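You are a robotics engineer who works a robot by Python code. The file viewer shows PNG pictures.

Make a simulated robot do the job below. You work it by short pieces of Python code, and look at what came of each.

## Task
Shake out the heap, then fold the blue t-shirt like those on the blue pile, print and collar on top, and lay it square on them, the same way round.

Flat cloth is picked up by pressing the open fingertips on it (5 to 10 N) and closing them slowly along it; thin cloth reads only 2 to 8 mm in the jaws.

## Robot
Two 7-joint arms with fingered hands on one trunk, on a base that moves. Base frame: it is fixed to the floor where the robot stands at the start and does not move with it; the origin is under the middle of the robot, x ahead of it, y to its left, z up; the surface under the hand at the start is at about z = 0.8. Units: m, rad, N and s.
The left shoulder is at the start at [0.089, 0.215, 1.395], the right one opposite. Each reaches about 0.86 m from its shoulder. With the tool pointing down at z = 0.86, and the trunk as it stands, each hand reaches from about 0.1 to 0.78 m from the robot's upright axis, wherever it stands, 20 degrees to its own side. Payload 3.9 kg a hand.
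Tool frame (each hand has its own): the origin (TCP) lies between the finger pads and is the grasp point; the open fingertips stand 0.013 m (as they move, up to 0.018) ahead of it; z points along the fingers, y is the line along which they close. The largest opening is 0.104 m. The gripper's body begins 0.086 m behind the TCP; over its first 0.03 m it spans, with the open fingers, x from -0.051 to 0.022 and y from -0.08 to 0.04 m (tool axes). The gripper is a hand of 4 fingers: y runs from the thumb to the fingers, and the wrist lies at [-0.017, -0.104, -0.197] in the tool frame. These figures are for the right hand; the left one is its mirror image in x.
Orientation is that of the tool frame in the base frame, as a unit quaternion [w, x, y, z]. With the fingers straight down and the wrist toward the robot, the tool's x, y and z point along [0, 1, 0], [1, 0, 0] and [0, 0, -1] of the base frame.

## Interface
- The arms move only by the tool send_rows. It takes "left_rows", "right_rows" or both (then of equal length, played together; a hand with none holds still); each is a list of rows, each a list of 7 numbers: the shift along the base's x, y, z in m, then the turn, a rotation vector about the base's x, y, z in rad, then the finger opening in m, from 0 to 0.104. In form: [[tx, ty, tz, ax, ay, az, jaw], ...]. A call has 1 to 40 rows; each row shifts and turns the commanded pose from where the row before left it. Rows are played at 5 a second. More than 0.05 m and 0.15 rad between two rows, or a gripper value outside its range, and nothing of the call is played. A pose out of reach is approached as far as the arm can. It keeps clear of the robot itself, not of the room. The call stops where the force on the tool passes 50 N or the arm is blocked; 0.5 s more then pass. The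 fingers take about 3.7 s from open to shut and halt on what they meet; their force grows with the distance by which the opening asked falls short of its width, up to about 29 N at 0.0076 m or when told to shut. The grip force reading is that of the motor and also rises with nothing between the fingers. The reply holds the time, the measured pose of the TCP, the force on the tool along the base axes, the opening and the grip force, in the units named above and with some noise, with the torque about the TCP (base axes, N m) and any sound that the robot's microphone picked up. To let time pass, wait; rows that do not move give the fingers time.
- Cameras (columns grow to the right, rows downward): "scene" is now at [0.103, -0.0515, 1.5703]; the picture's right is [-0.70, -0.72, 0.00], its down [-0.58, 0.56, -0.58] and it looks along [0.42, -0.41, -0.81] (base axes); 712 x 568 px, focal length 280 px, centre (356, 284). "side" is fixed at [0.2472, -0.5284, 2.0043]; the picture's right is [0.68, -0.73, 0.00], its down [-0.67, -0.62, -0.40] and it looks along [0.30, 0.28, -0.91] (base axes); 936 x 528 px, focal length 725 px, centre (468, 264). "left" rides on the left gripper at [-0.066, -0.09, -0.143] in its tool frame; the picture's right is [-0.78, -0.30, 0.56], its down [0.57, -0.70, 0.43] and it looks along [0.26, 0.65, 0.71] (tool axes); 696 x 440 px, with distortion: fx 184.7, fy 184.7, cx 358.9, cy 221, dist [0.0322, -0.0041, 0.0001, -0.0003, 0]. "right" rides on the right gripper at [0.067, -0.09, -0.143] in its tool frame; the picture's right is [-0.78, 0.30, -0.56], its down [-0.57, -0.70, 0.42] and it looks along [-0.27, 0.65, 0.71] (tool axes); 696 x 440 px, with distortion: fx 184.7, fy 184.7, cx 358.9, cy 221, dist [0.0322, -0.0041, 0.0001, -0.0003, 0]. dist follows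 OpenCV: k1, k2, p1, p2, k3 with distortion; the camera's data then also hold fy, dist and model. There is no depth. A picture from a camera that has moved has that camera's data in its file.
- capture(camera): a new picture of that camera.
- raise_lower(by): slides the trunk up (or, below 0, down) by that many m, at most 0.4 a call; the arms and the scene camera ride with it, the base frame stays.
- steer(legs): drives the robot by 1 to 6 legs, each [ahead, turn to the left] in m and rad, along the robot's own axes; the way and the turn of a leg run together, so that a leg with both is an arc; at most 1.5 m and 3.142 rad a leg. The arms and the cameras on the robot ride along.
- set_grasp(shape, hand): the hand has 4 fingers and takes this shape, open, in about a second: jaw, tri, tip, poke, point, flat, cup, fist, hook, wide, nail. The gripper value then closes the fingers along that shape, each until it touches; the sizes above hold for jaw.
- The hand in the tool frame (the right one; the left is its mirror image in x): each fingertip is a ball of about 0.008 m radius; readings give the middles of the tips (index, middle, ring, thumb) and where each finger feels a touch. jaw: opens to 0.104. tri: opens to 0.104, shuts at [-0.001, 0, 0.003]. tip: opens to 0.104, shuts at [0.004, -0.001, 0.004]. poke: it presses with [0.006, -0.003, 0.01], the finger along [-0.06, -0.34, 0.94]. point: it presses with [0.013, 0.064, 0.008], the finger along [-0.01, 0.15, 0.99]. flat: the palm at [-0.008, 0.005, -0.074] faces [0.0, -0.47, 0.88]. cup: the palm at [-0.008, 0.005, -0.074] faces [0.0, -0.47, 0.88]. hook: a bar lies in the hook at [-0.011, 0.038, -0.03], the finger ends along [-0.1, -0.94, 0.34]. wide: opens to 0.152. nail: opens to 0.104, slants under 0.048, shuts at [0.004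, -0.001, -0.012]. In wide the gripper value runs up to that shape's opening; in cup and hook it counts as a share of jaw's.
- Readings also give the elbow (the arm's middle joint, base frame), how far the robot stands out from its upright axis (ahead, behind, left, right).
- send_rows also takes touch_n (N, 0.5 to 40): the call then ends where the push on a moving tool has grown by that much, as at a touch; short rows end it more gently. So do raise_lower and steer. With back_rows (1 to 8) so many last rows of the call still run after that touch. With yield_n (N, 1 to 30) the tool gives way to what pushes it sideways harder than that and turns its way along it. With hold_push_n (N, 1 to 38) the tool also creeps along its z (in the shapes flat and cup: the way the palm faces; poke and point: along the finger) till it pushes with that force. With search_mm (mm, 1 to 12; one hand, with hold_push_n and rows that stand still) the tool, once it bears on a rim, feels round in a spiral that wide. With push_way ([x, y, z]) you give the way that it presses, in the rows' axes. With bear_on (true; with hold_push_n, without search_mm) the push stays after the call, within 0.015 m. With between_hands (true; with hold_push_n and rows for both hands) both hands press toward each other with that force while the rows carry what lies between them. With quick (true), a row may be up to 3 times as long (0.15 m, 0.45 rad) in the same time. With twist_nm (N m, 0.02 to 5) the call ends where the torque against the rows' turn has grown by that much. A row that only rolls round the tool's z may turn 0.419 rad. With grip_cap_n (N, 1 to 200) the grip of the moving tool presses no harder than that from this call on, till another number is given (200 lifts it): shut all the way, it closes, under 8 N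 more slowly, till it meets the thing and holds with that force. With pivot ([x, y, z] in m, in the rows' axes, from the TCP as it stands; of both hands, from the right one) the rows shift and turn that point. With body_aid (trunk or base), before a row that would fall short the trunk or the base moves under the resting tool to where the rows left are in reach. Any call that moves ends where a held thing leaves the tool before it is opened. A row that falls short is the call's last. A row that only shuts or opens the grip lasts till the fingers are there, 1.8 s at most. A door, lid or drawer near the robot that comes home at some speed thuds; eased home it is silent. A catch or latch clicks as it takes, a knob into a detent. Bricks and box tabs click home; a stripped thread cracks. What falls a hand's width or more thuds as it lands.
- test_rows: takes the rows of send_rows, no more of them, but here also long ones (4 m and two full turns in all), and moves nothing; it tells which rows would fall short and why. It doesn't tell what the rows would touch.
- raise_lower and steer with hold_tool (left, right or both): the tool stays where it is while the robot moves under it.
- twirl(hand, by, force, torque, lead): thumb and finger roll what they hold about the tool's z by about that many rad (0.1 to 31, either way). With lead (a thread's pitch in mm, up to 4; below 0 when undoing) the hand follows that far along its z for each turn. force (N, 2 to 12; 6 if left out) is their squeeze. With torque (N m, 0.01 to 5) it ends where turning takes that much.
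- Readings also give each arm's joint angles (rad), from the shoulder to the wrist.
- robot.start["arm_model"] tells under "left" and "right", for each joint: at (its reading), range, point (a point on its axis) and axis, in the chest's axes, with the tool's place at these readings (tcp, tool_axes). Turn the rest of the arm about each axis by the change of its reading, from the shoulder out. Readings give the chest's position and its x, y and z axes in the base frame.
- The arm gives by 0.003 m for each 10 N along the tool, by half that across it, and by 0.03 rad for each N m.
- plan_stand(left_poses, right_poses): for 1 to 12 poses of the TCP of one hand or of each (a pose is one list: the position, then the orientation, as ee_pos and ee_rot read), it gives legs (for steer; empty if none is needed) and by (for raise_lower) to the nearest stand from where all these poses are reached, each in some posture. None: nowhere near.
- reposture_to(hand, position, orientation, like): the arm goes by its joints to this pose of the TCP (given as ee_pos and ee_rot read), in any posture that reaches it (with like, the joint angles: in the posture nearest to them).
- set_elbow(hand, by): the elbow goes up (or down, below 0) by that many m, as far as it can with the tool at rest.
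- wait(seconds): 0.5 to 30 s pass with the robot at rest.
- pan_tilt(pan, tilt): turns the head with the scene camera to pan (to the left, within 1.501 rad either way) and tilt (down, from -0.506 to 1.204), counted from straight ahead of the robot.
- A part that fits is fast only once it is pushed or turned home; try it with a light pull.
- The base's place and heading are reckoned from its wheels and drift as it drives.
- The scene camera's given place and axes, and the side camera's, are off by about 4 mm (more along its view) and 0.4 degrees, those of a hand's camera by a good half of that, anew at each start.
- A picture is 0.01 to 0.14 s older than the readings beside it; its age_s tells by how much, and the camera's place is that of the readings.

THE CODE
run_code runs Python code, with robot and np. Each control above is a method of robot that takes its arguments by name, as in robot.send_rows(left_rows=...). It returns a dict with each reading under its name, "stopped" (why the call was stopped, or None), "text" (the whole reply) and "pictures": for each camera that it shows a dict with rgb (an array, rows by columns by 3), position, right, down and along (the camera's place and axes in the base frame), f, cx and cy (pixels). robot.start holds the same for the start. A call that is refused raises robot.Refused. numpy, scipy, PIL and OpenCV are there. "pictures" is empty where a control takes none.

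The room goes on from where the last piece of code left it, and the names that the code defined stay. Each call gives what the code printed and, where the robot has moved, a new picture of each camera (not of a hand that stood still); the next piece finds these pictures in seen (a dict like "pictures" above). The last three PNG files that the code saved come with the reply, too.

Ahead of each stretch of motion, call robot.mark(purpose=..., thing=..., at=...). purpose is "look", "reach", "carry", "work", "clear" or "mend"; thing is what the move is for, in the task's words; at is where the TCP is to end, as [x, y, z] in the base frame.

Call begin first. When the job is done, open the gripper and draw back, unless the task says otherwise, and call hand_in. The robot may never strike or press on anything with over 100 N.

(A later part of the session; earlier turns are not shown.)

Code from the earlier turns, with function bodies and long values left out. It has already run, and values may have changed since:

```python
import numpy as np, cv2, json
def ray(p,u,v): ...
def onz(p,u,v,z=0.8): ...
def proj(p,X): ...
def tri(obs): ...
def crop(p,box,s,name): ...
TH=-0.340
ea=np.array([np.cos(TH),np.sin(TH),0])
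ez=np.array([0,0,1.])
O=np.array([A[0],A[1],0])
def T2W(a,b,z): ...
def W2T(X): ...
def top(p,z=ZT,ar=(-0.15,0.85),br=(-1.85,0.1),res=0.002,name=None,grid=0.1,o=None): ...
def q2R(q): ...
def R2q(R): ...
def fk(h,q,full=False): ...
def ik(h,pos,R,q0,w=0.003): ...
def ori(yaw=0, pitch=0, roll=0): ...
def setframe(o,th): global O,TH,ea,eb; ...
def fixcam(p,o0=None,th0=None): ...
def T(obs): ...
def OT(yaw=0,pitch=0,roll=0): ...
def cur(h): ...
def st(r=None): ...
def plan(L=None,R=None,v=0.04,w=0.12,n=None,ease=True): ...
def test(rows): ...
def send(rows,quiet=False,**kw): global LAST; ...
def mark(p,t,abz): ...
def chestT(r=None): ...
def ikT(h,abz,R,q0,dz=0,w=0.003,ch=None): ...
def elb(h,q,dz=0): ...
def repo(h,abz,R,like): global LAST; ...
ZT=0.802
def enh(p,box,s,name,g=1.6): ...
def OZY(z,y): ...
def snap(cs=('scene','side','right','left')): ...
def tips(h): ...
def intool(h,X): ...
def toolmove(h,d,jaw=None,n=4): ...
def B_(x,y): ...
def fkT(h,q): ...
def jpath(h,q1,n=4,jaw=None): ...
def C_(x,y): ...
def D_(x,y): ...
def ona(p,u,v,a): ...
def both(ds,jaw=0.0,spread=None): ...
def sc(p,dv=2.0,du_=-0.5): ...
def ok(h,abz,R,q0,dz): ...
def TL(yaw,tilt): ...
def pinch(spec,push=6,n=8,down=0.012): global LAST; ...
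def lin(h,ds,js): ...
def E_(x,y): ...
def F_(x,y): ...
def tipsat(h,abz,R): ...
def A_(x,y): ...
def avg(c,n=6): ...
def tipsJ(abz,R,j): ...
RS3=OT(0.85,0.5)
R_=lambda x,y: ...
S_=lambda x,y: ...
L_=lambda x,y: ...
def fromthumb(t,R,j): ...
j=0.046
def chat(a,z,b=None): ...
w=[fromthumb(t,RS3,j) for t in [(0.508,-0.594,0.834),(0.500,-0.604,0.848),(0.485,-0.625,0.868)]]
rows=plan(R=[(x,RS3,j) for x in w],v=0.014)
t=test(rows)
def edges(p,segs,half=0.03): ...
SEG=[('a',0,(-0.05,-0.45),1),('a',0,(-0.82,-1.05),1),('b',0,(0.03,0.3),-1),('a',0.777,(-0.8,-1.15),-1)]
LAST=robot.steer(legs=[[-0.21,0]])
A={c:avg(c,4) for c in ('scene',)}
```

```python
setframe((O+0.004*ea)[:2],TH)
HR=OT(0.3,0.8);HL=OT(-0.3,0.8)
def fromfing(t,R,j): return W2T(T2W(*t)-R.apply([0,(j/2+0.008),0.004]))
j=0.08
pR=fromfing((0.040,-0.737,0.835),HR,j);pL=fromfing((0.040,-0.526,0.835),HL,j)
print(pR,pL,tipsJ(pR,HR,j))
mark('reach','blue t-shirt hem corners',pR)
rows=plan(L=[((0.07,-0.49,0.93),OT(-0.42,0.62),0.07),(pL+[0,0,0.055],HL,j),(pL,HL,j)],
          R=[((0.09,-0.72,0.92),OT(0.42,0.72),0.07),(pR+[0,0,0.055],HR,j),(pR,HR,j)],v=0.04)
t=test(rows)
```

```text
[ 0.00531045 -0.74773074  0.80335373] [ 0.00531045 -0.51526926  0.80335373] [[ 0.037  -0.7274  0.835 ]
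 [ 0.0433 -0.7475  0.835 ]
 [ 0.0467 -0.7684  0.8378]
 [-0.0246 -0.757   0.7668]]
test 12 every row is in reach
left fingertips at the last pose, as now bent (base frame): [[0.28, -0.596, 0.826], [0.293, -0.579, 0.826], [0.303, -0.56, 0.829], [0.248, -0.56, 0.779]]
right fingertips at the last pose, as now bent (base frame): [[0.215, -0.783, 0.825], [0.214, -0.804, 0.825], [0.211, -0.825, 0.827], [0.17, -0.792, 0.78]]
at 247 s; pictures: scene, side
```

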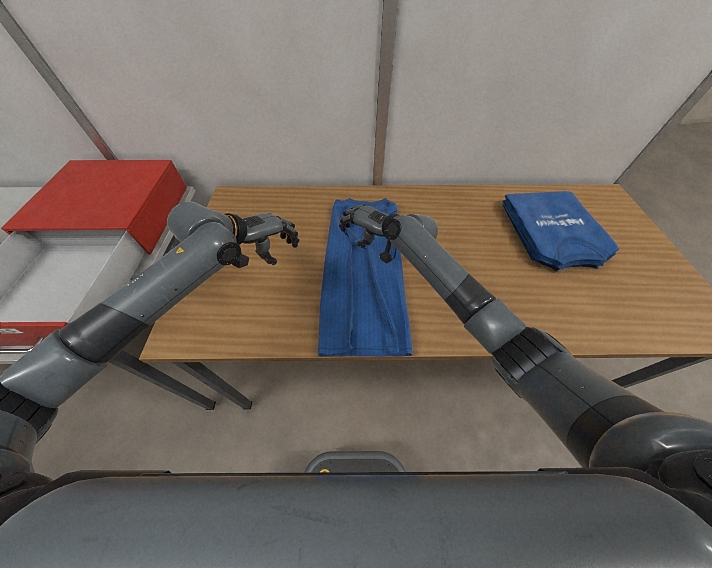

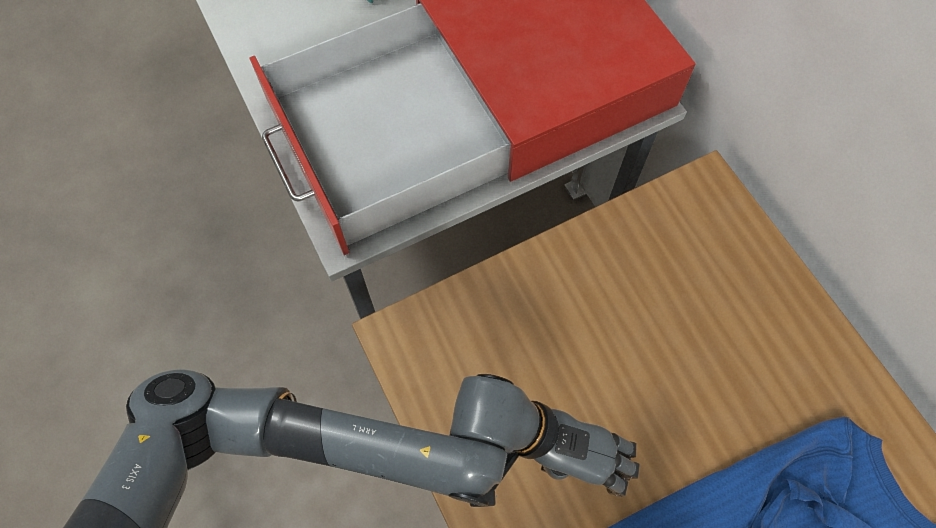

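```python
rows=plan(L=[((0.07,-0.49,0.93),OT(-0.42,0.62),0.075),(pL+[0,0,0.055],HL,j),(pL,HL,j)],
          R=[((0.09,-0.72,0.92),OT(0.42,0.72),0.075),(pR+[0,0,0.055],HR,j),(pR,HR,j)],v=0.032)
send(rows)
for h in('left','right'):print(np.round([W2T(t) for t in tips(h)],4))
A={c:avg(c,3) for c in ('scene','right','left')}
enh(A['scene'],(260,290,470,420),5,'s.png',1.6)
enh(A['left'],(260,120,560,380),3.6,'l.png',1.7)
enh(A['right'],(160,120,460,380),3.6,'r.png',1.7)
```

```text
t 250.4 stopped None chest [-0.418 -0.6    1.353] head -0.01
  left [ 0.0022 -0.5152  0.8051] F [-0.1, 0.7, 0.0] w 0.0802 g 0.1 q [-0.506, -0.007, -0.424, 1.429, -0.068, 0.468, -0.112] elb [-0.46 -0.4   1.09]
  right [ 0.0027 -0.7478  0.8057] F [1.3, 0.3, -0.4] w 0.0799 g 0.0 q [-0.408, 0.377, -0.606, 1.576, 0.6, 0.466, -0.435] elb [-0.45 -0.91  1.09]
  > left joints allow a turn about the tool's z of: [2.618, 0.0]
  > right joints allow a turn about the tool's z of: [0.698, -2.793]
[[ 0.033  -0.5372  0.8366]
 [ 0.0403 -0.5149  0.837 ]
 [ 0.0435 -0.492   0.8391]
 [-0.0285 -0.5056  0.7679]]
[[ 0.0334 -0.7267  0.8368]
 [ 0.0398 -0.7476  0.837 ]
 [ 0.0446 -0.7703  0.8402]
 [-0.0277 -0.7571  0.7691]]
at 250 s; pictures: scene, right, left, side, s.png, l.png, r.png
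```

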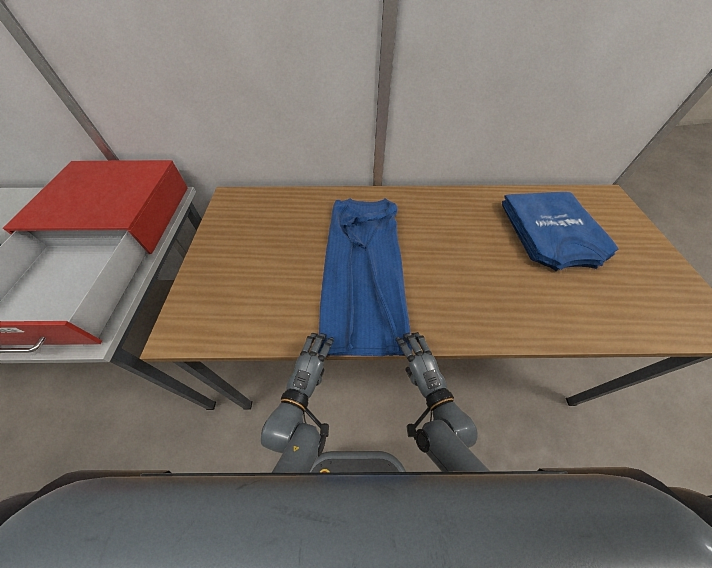

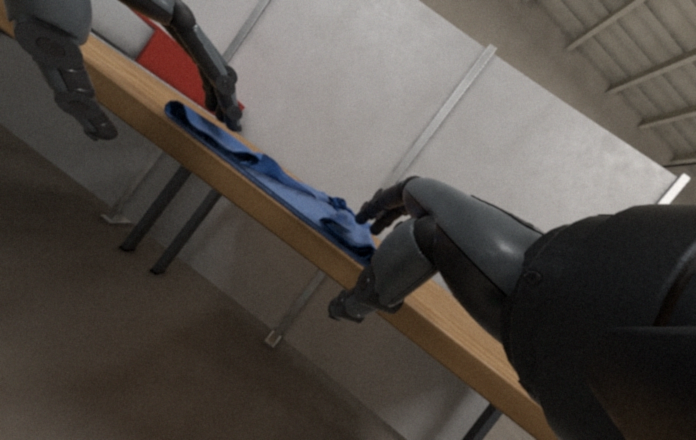

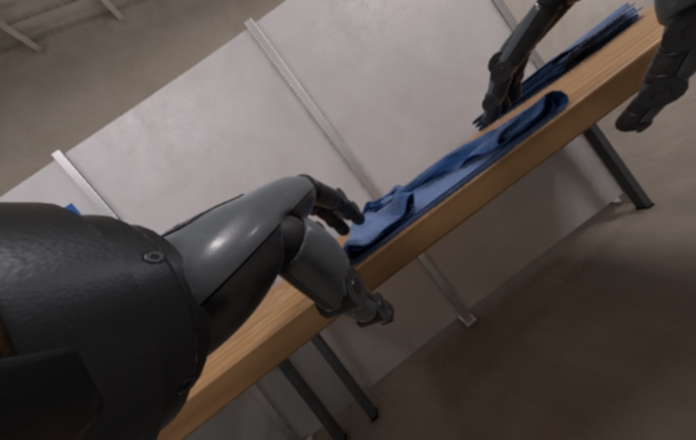

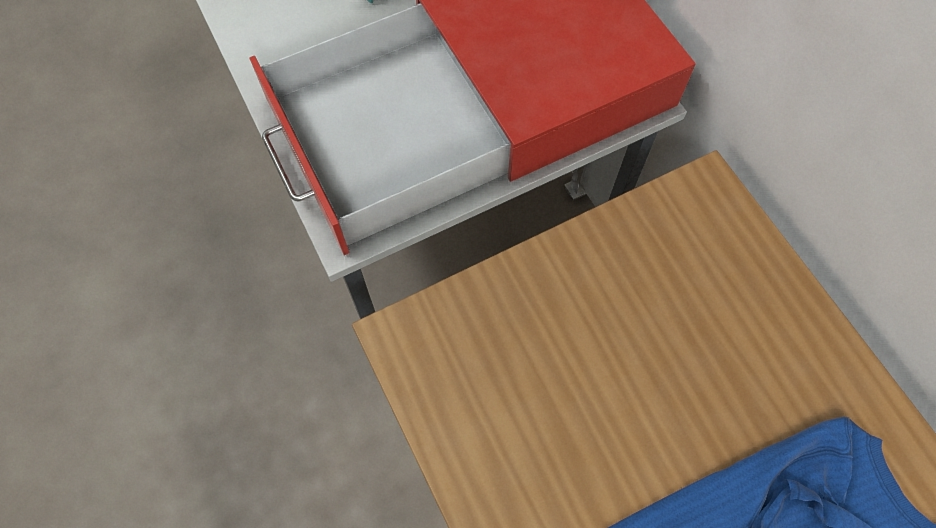

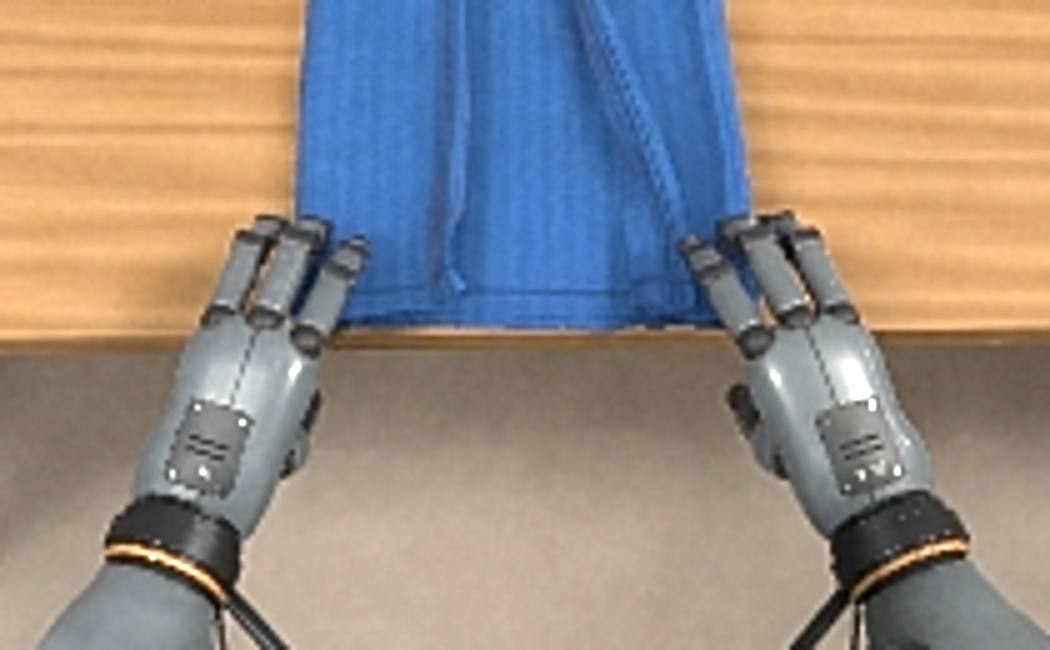

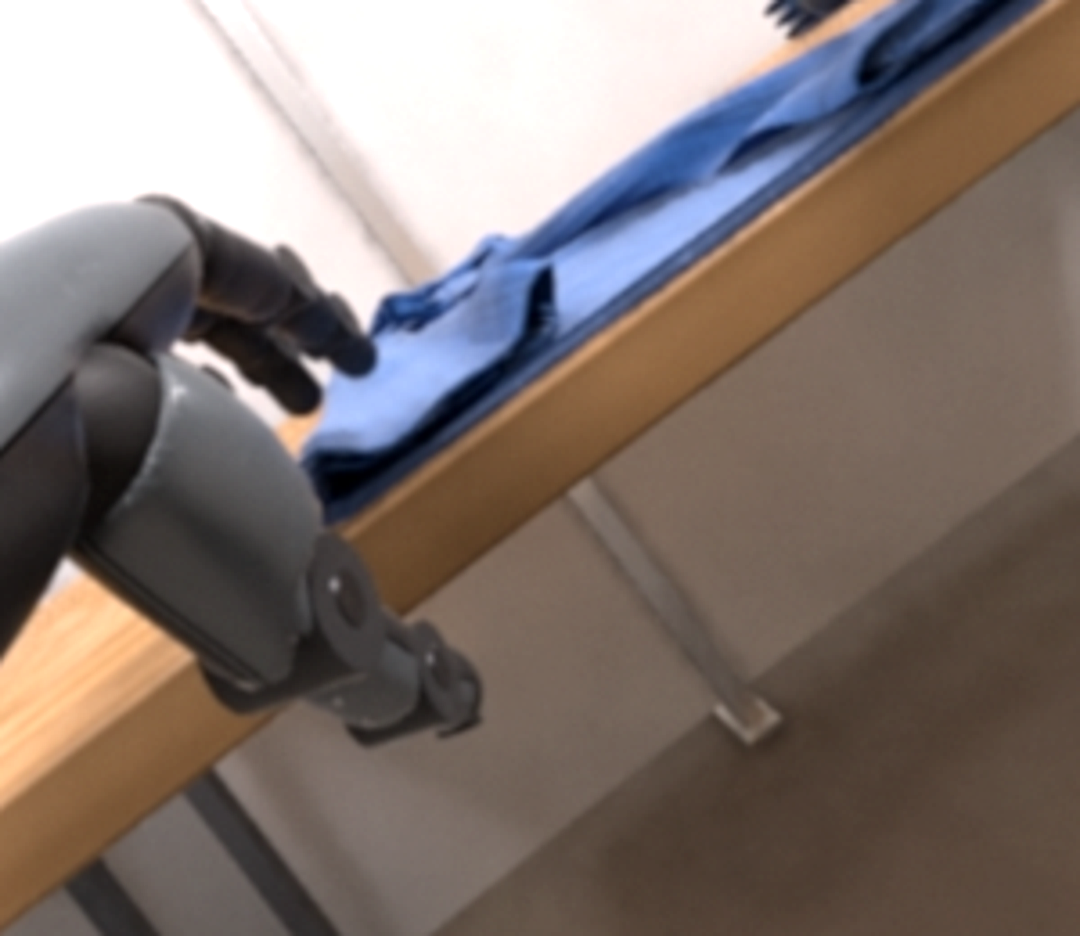

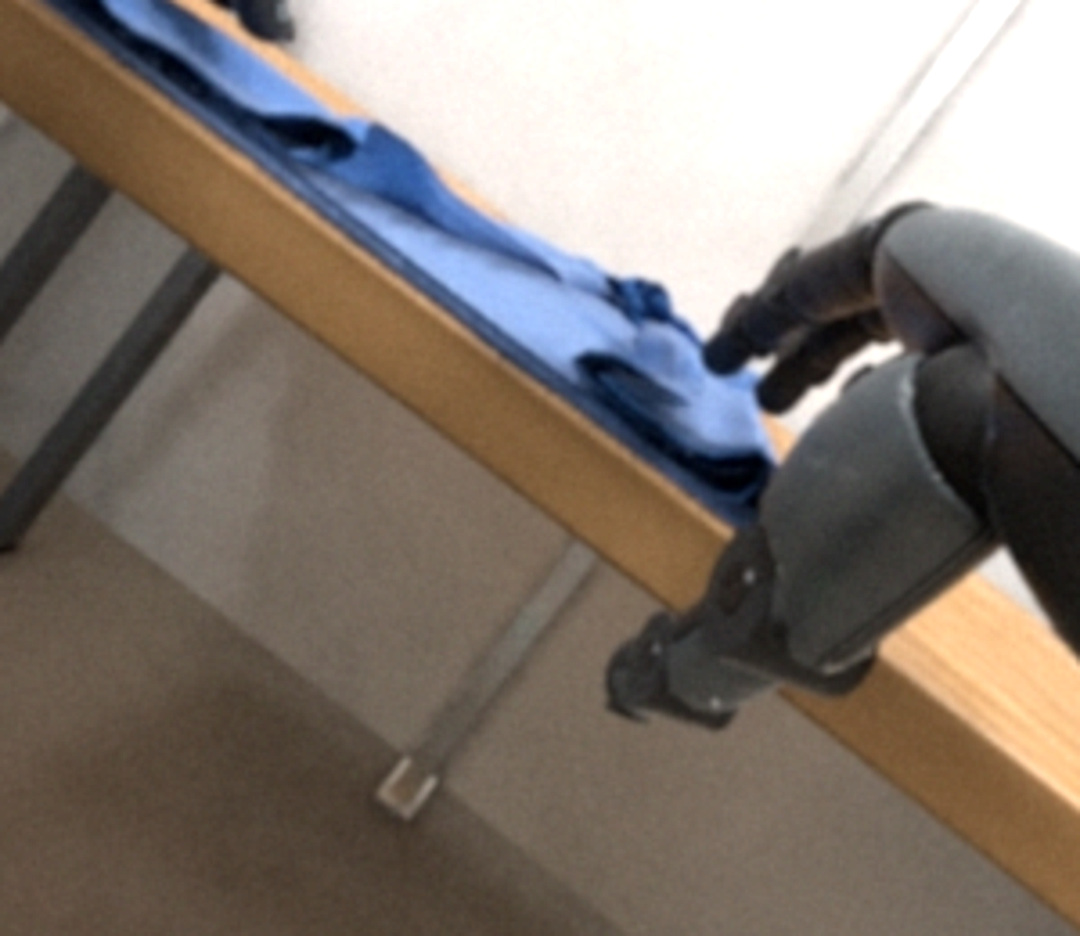

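```python
mark('reach','blue t-shirt hem corners',(-0.028,-0.745,0.787))
r1=both([(0.002,0,-0.008),(0.002,0,-0.007)],jaw=0.08,spread=[-0.002,-0.002])
r2=both([(0,0,0)]*4+[(-0.004,0,0)]+[(-0.007,0,0)]*4+[(-0.003,0,0)],jaw=0.08)
t=test({k:r1[k]+r2[k] for k in r1})
if 'every row' in t:
    send(r1,quiet=True)
    send(r2,hold_push_n=4,push_way=[0,0,-1])
    for h in('left','right'):print(np.round([W2T(t) for t in tips(h)],4))
    A={c:avg(c,3) for c in ('scene','right','left')}
    enh(A['scene'],(260,290,470,420),5,'s.png',1.6)
    enh(A['left'],(260,60,660,380),2.7,'l.png',1.7)
    enh(A['right'],(60,60,460,380),2.7,'r.png',1.7)
```

```text
test 12 every row is in reach
left fingertips at the last pose, as now bent (base frame): [[0.257, -0.596, 0.822], [0.27, -0.578, 0.822], [0.281, -0.558, 0.825], [0.209, -0.547, 0.753]]
right fingertips at the last pose, as now bent (base frame): [[0.198, -0.769, 0.821], [0.197, -0.791, 0.821], [0.195, -0.813, 0.825], [0.13, -0.778, 0.753]]
t 254.6 stopped None chest [-0.419 -0.6    1.353] head -0.01
  left [-0.0292 -0.5189  0.7812] F [0.3, 0.6, 3.0] w 0.0807 g 0.1 q [-0.531, -0.01, -0.436, 1.346, -0.056, 0.571, -0.141] elb [-0.47 -0.4   1.09]
  right [-0.0281 -0.7437  0.7789] F [2.6, -0.3, 3.9] w 0.0807 g 0.1 q [-0.414, 0.374, -0.663, 1.475, 0.583, 0.59, -0.417] elb [-0.45 -0.91  1.09]
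  > left joints allow a turn about the tool's z of: [2.618, 0.0]
  > right joints allow a turn about the tool's z of: [0.873, -5.76]
[[ 0.0024 -0.5403  0.8129]
 [ 0.0089 -0.5185  0.8131]
 [ 0.012  -0.4956  0.8152]
 [-0.0599 -0.5093  0.744 ]]
[[ 0.0036 -0.7228  0.8119]
 [ 0.01   -0.7436  0.8107]
 [ 0.0136 -0.7663  0.8135]
 [-0.0583 -0.7528  0.7421]]
at 255 s; pictures: scene, right, left, side, s.png, l.png, r.png
```

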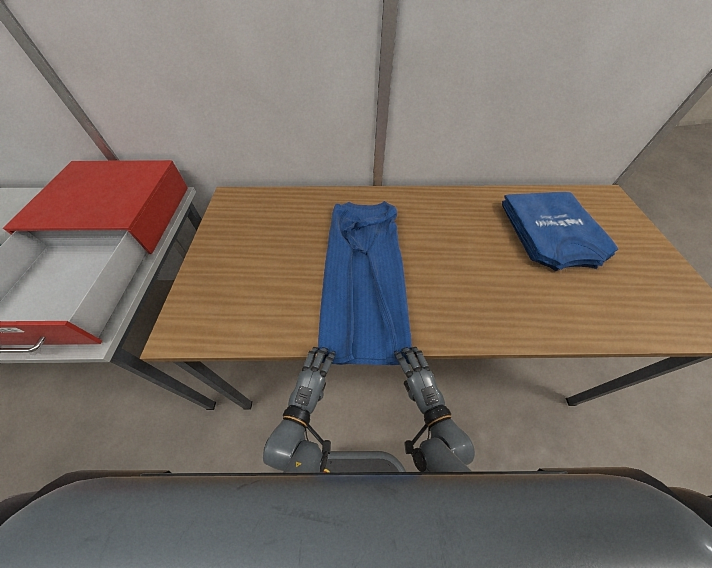

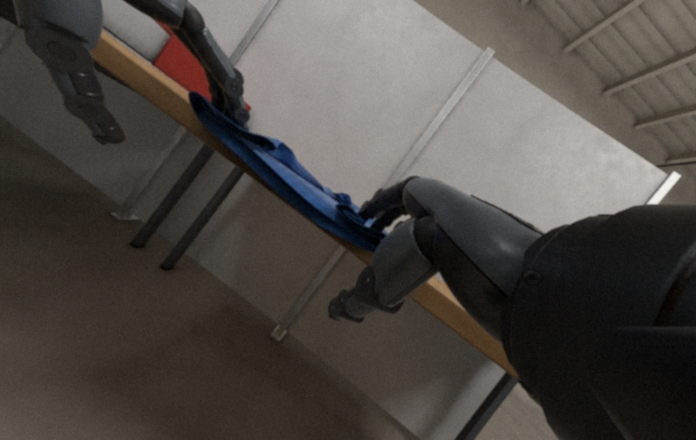

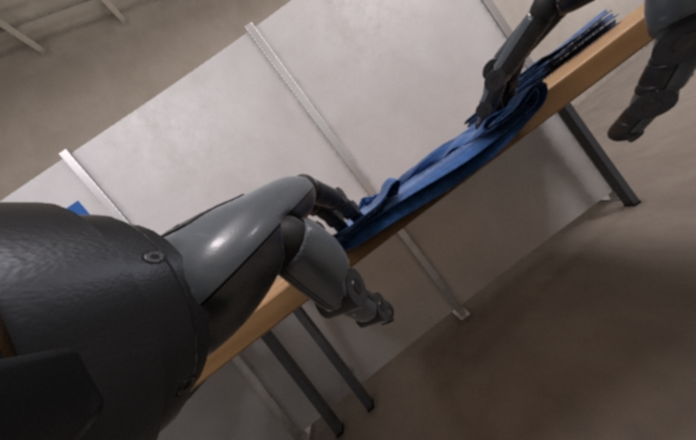

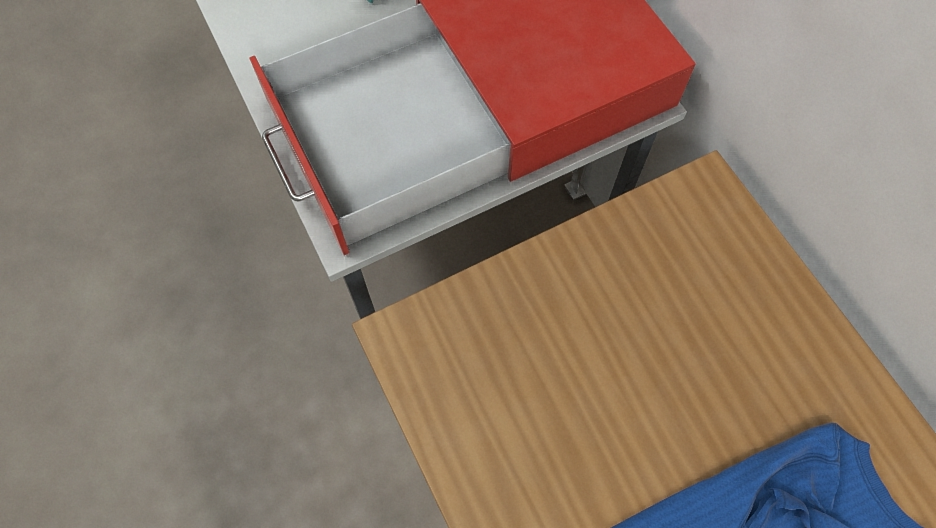

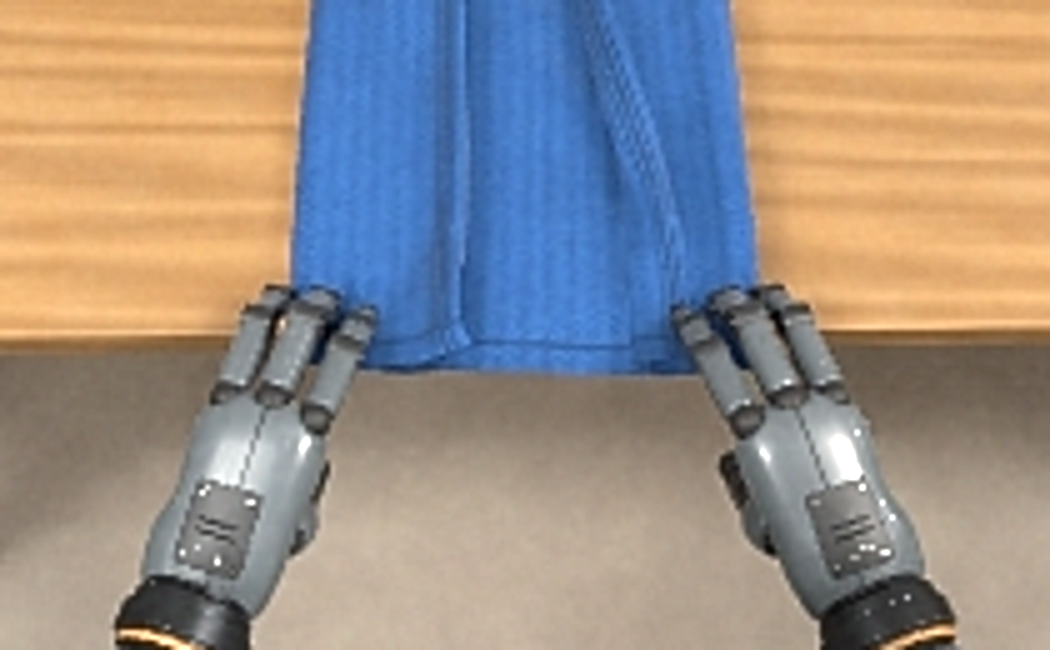

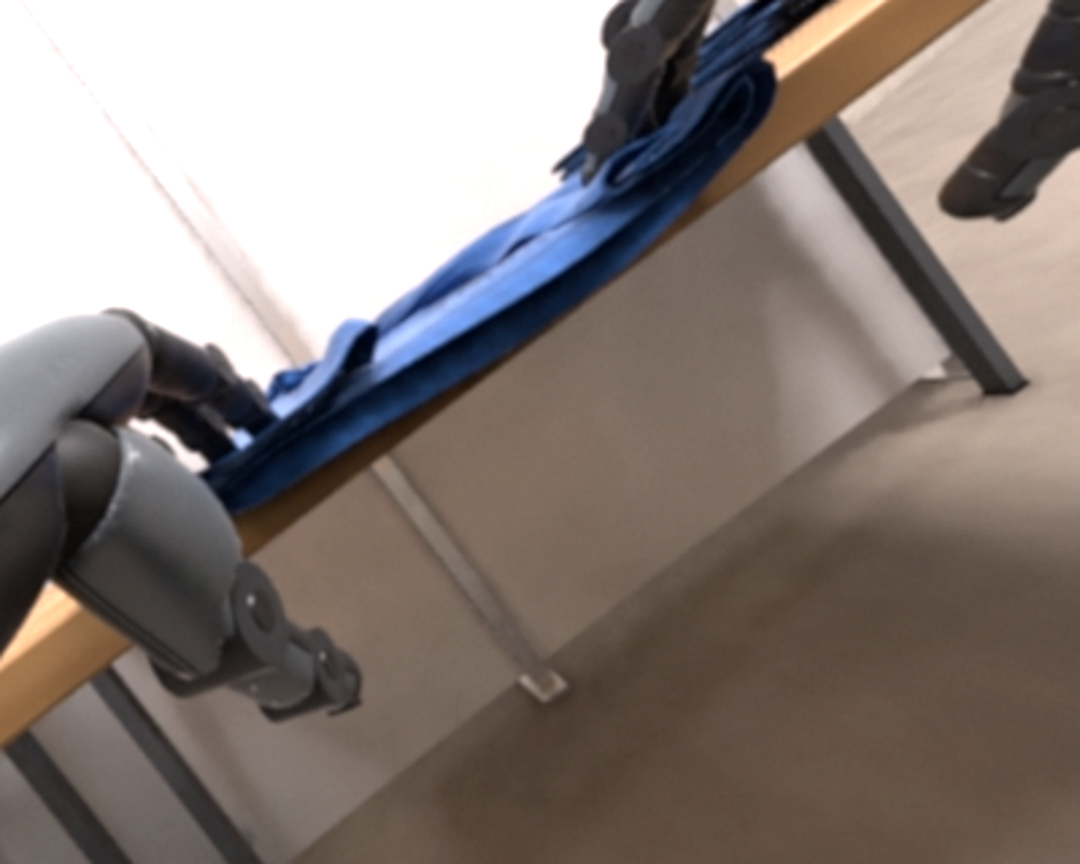

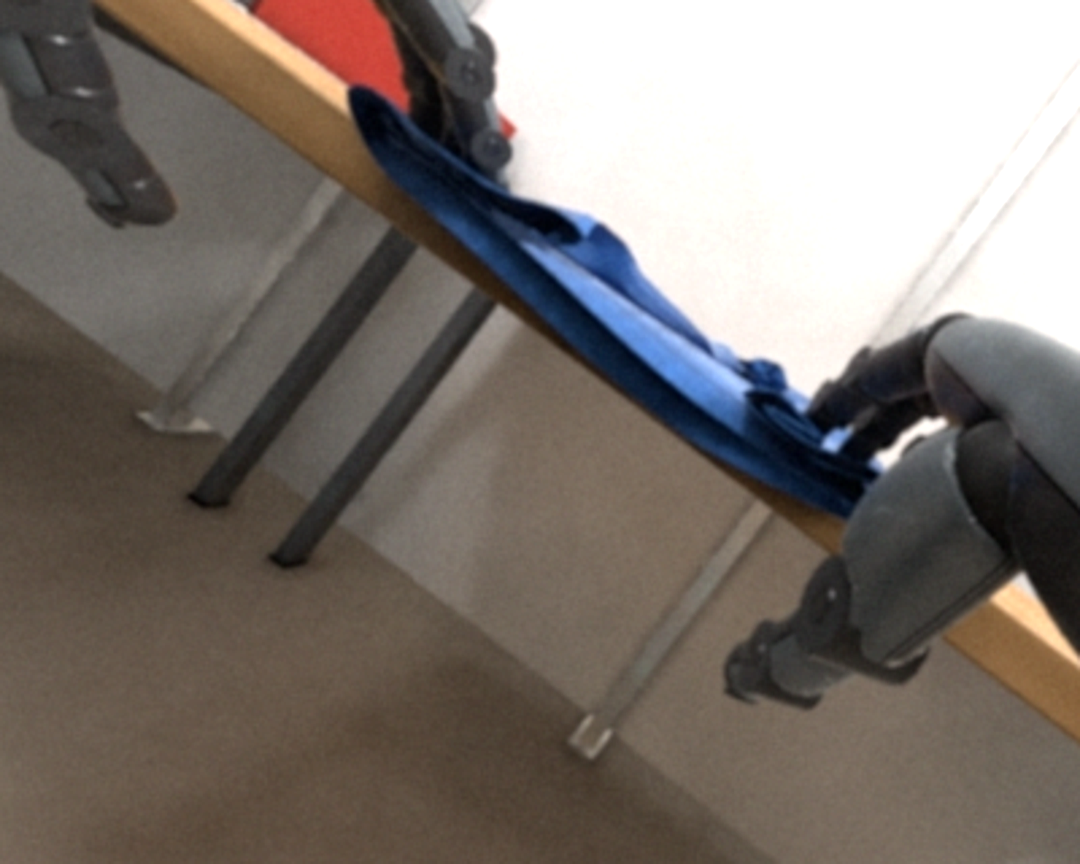

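```python
js=np.linspace(0.08,0,17)
rows={}
for h,R_ in(('left',HL),('right',HR)):
    y=R_.apply([0,1,0]);rr=[]
    for k in range(16):
        d=y*(js[k]-js[k+1])/2*(1 if k<15 else 0)
        if k>=11: d=d-0.002*ea+0.0005*ez
        rr.append([*d,0,0,0,float(js[k+1])])
    rr+=[[0,0,0,0,0,0,0.0]]*3
    rows[h+'_rows']=rr
send(rows)
for h in('left','right'):print(LAST[h+'_fingertips'],np.round([W2T(t) for t in tips(h)],4))
A={c:avg(c,3) for c in ('scene','right','left')}
enh(A['scene'],(260,290,470,420),5,'s.png',1.6)
enh(A['left'],(260,60,660,380),2.7,'l.png',1.9)
enh(A['right'],(60,60,460,380),2.7,'r.png',1.9)
```

```text
t 259.0 stopped None chest [-0.419 -0.6    1.353] head -0.01
  left [-0.0141 -0.527   0.8116] F [0.5, 0.3, 3.7] w 0.0057 g 28.5 q [-0.562, -0.023, -0.447, 1.47, -0.089, 0.471, -0.133] elb [-0.48 -0.4   1.09]
  right [-0.0134 -0.7364  0.8094] F [2.3, 0.5, 4.7] w 0.0049 g 29.2 q [-0.456, 0.358, -0.613, 1.607, 0.572, 0.471, -0.45] elb [-0.47 -0.9   1.1 ]
  > left_mean force: [0.58, 0.04, 3.16]
  > right_mean force: [2.43, 0.47, 4.56]
  > left joints allow a turn about the tool's z of: [2.618, 0.0]
  > right joints allow a turn about the tool's z of: [0.698, -5.585]
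[[-0.008, 0.0108, 0.0037], [0.0109, 0.0108, 0.004], [0.03, 0.0077, 0.0], [-0.0014, -0.0061, -0.0003]] [[-6.700e-03 -5.377e-01  8.168e-01]
 [-1.000e-03 -5.196e-01  8.167e-01]
 [-2.000e-04 -4.999e-01  8.173e-01]
 [-1.870e-02 -5.270e-01  8.074e-01]]
[[0.0085, 0.0131, 0.0043], [-0.011, 0.012, 0.0043], [-0.0305, 0.0057, 0.0012], [0.0, -0.0065, 0.0003]] [[-4.300e-03 -7.247e-01  8.159e-01]
 [ 7.000e-04 -7.435e-01  8.151e-01]
 [ 2.000e-04 -7.641e-01  8.128e-01]
 [-1.750e-02 -7.377e-01  8.045e-01]]
at 259 s; pictures: scene, right, left, side, s.png, l.png, r.png
```

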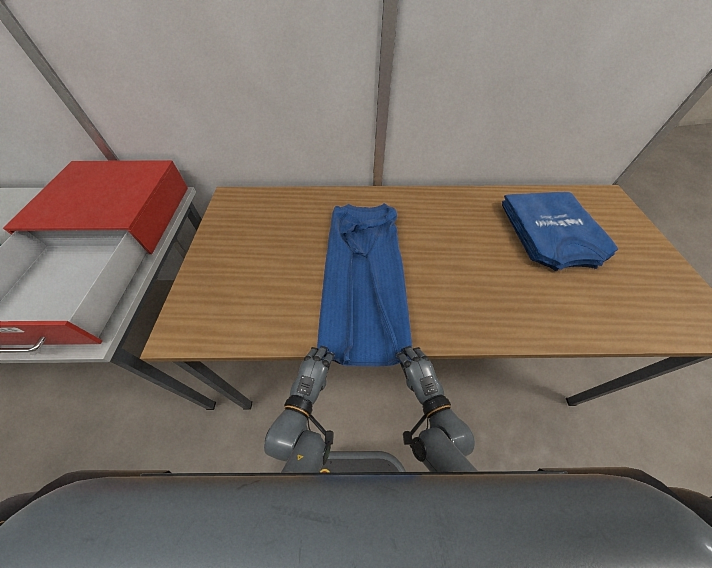

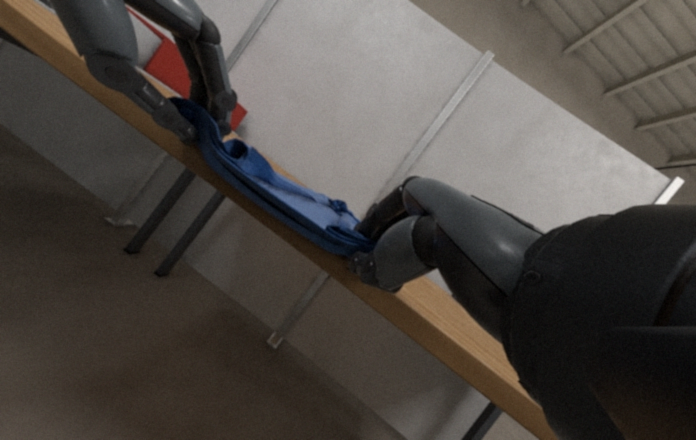

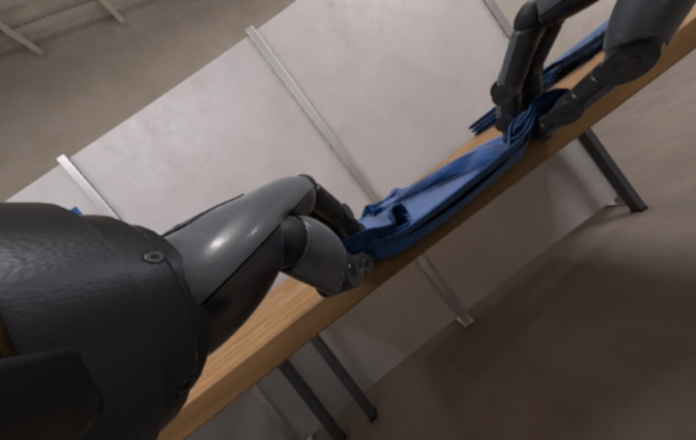

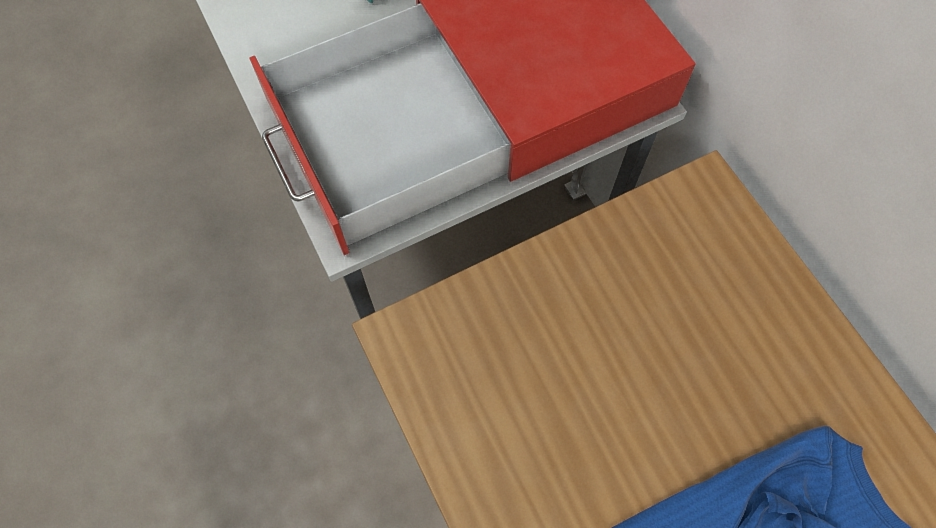

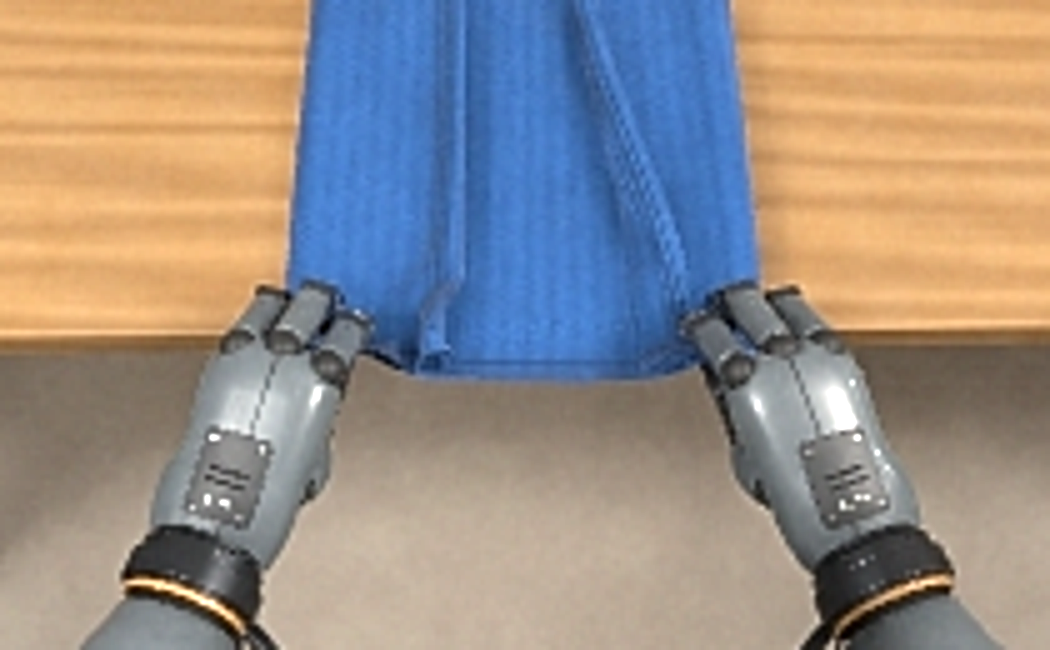

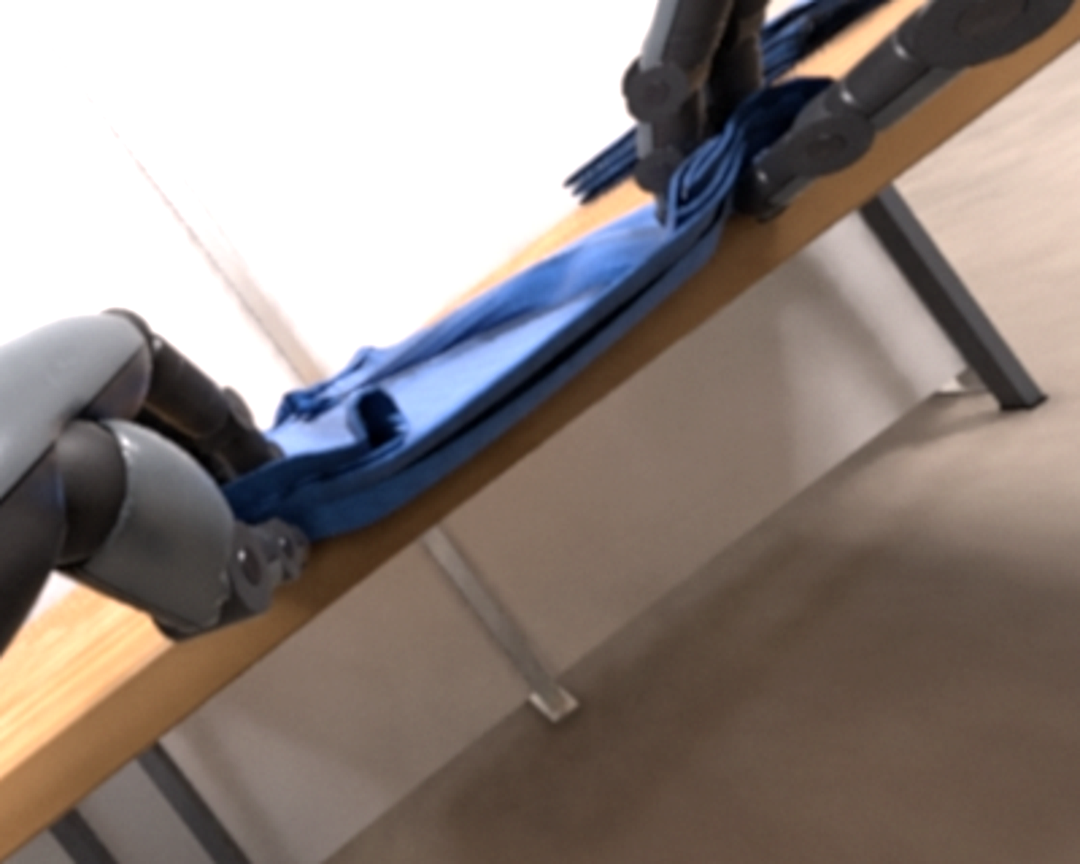

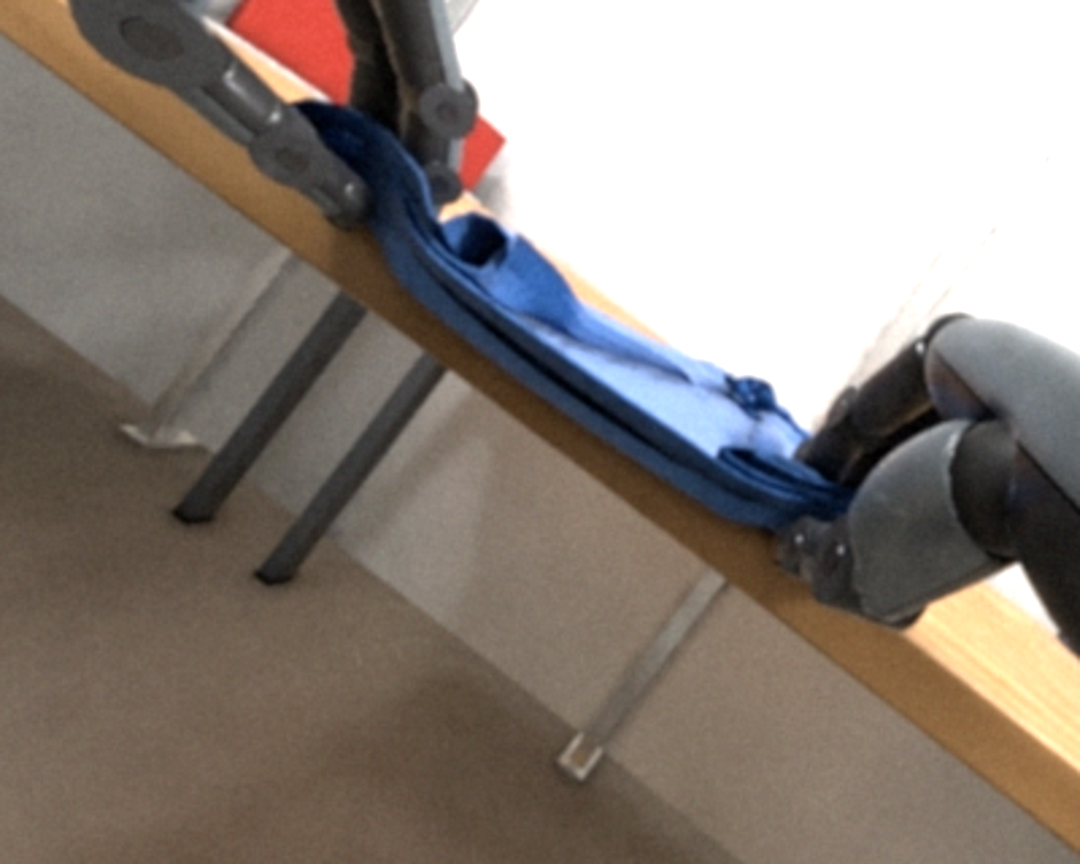

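```python
bL,bR=-0.527,-0.7375
mark('work','blue t-shirt half fold',(0.12,bR,1.10))
pts=[(-0.012,0.85,0.8),(0.015,0.94,0.75),(0.06,1.04,0.65),(0.11,1.10,0.55)]
rows=plan(L=[((a,bL,z),OT(-0.3,p),0.0) for a,z,p in pts],R=[((a,bR,z),OT(0.3,p),0.0) for a,z,p in pts],v=0.022)
t=test(rows)
if 'every row' in t:
    send(rows)
    A={c:avg(c,3) for c in ('scene','right','left','side')}
    enh(A['scene'],(250,170,480,400),4.5,'s.png',1.6)
    enh(A['left'],(200,100,696,440),2.2,'l.png',1.7)
    enh(A['right'],(0,100,496,440),2.2,'r.png',1.7)
```

```text
test 17 every row is in reach
left fingertips at the last pose, as now bent (base frame): [[0.368, -0.631, 1.1], [0.379, -0.616, 1.1], [0.386, -0.597, 1.101], [0.359, -0.616, 1.095]]
right fingertips at the last pose, as now bent (base frame): [[0.308, -0.81, 1.101], [0.307, -0.829, 1.1], [0.3, -0.848, 1.1], [0.29, -0.818, 1.094]]
t 263.1 stopped None chest [-0.418 -0.6    1.353] head -0.01
  left [ 0.1094 -0.5271  1.0984] F [-0.3, -0.2, -0.1] w 0.0043 g 29.2 q [-0.113, 0.251, -0.546, 2.253, -0.222, -0.885, 0.386] elb [-0.35 -0.32  1.07]
  right [ 0.1096 -0.7373  1.0976] F [1.5, 1.0, -1.0] w 0.0038 g 28.6 q [-0.173, 0.246, -0.375, 2.309, 0.016, -0.874, 0.168] elb [-0.38 -0.88  1.07]
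  > left joints allow a turn about the tool's z of: [5.411, -0.349]
  > right joints allow a turn about the tool's z of: [0.349, -5.236]
at 263 s; pictures: scene, right, left, side, s.png, l.png, r.png
```

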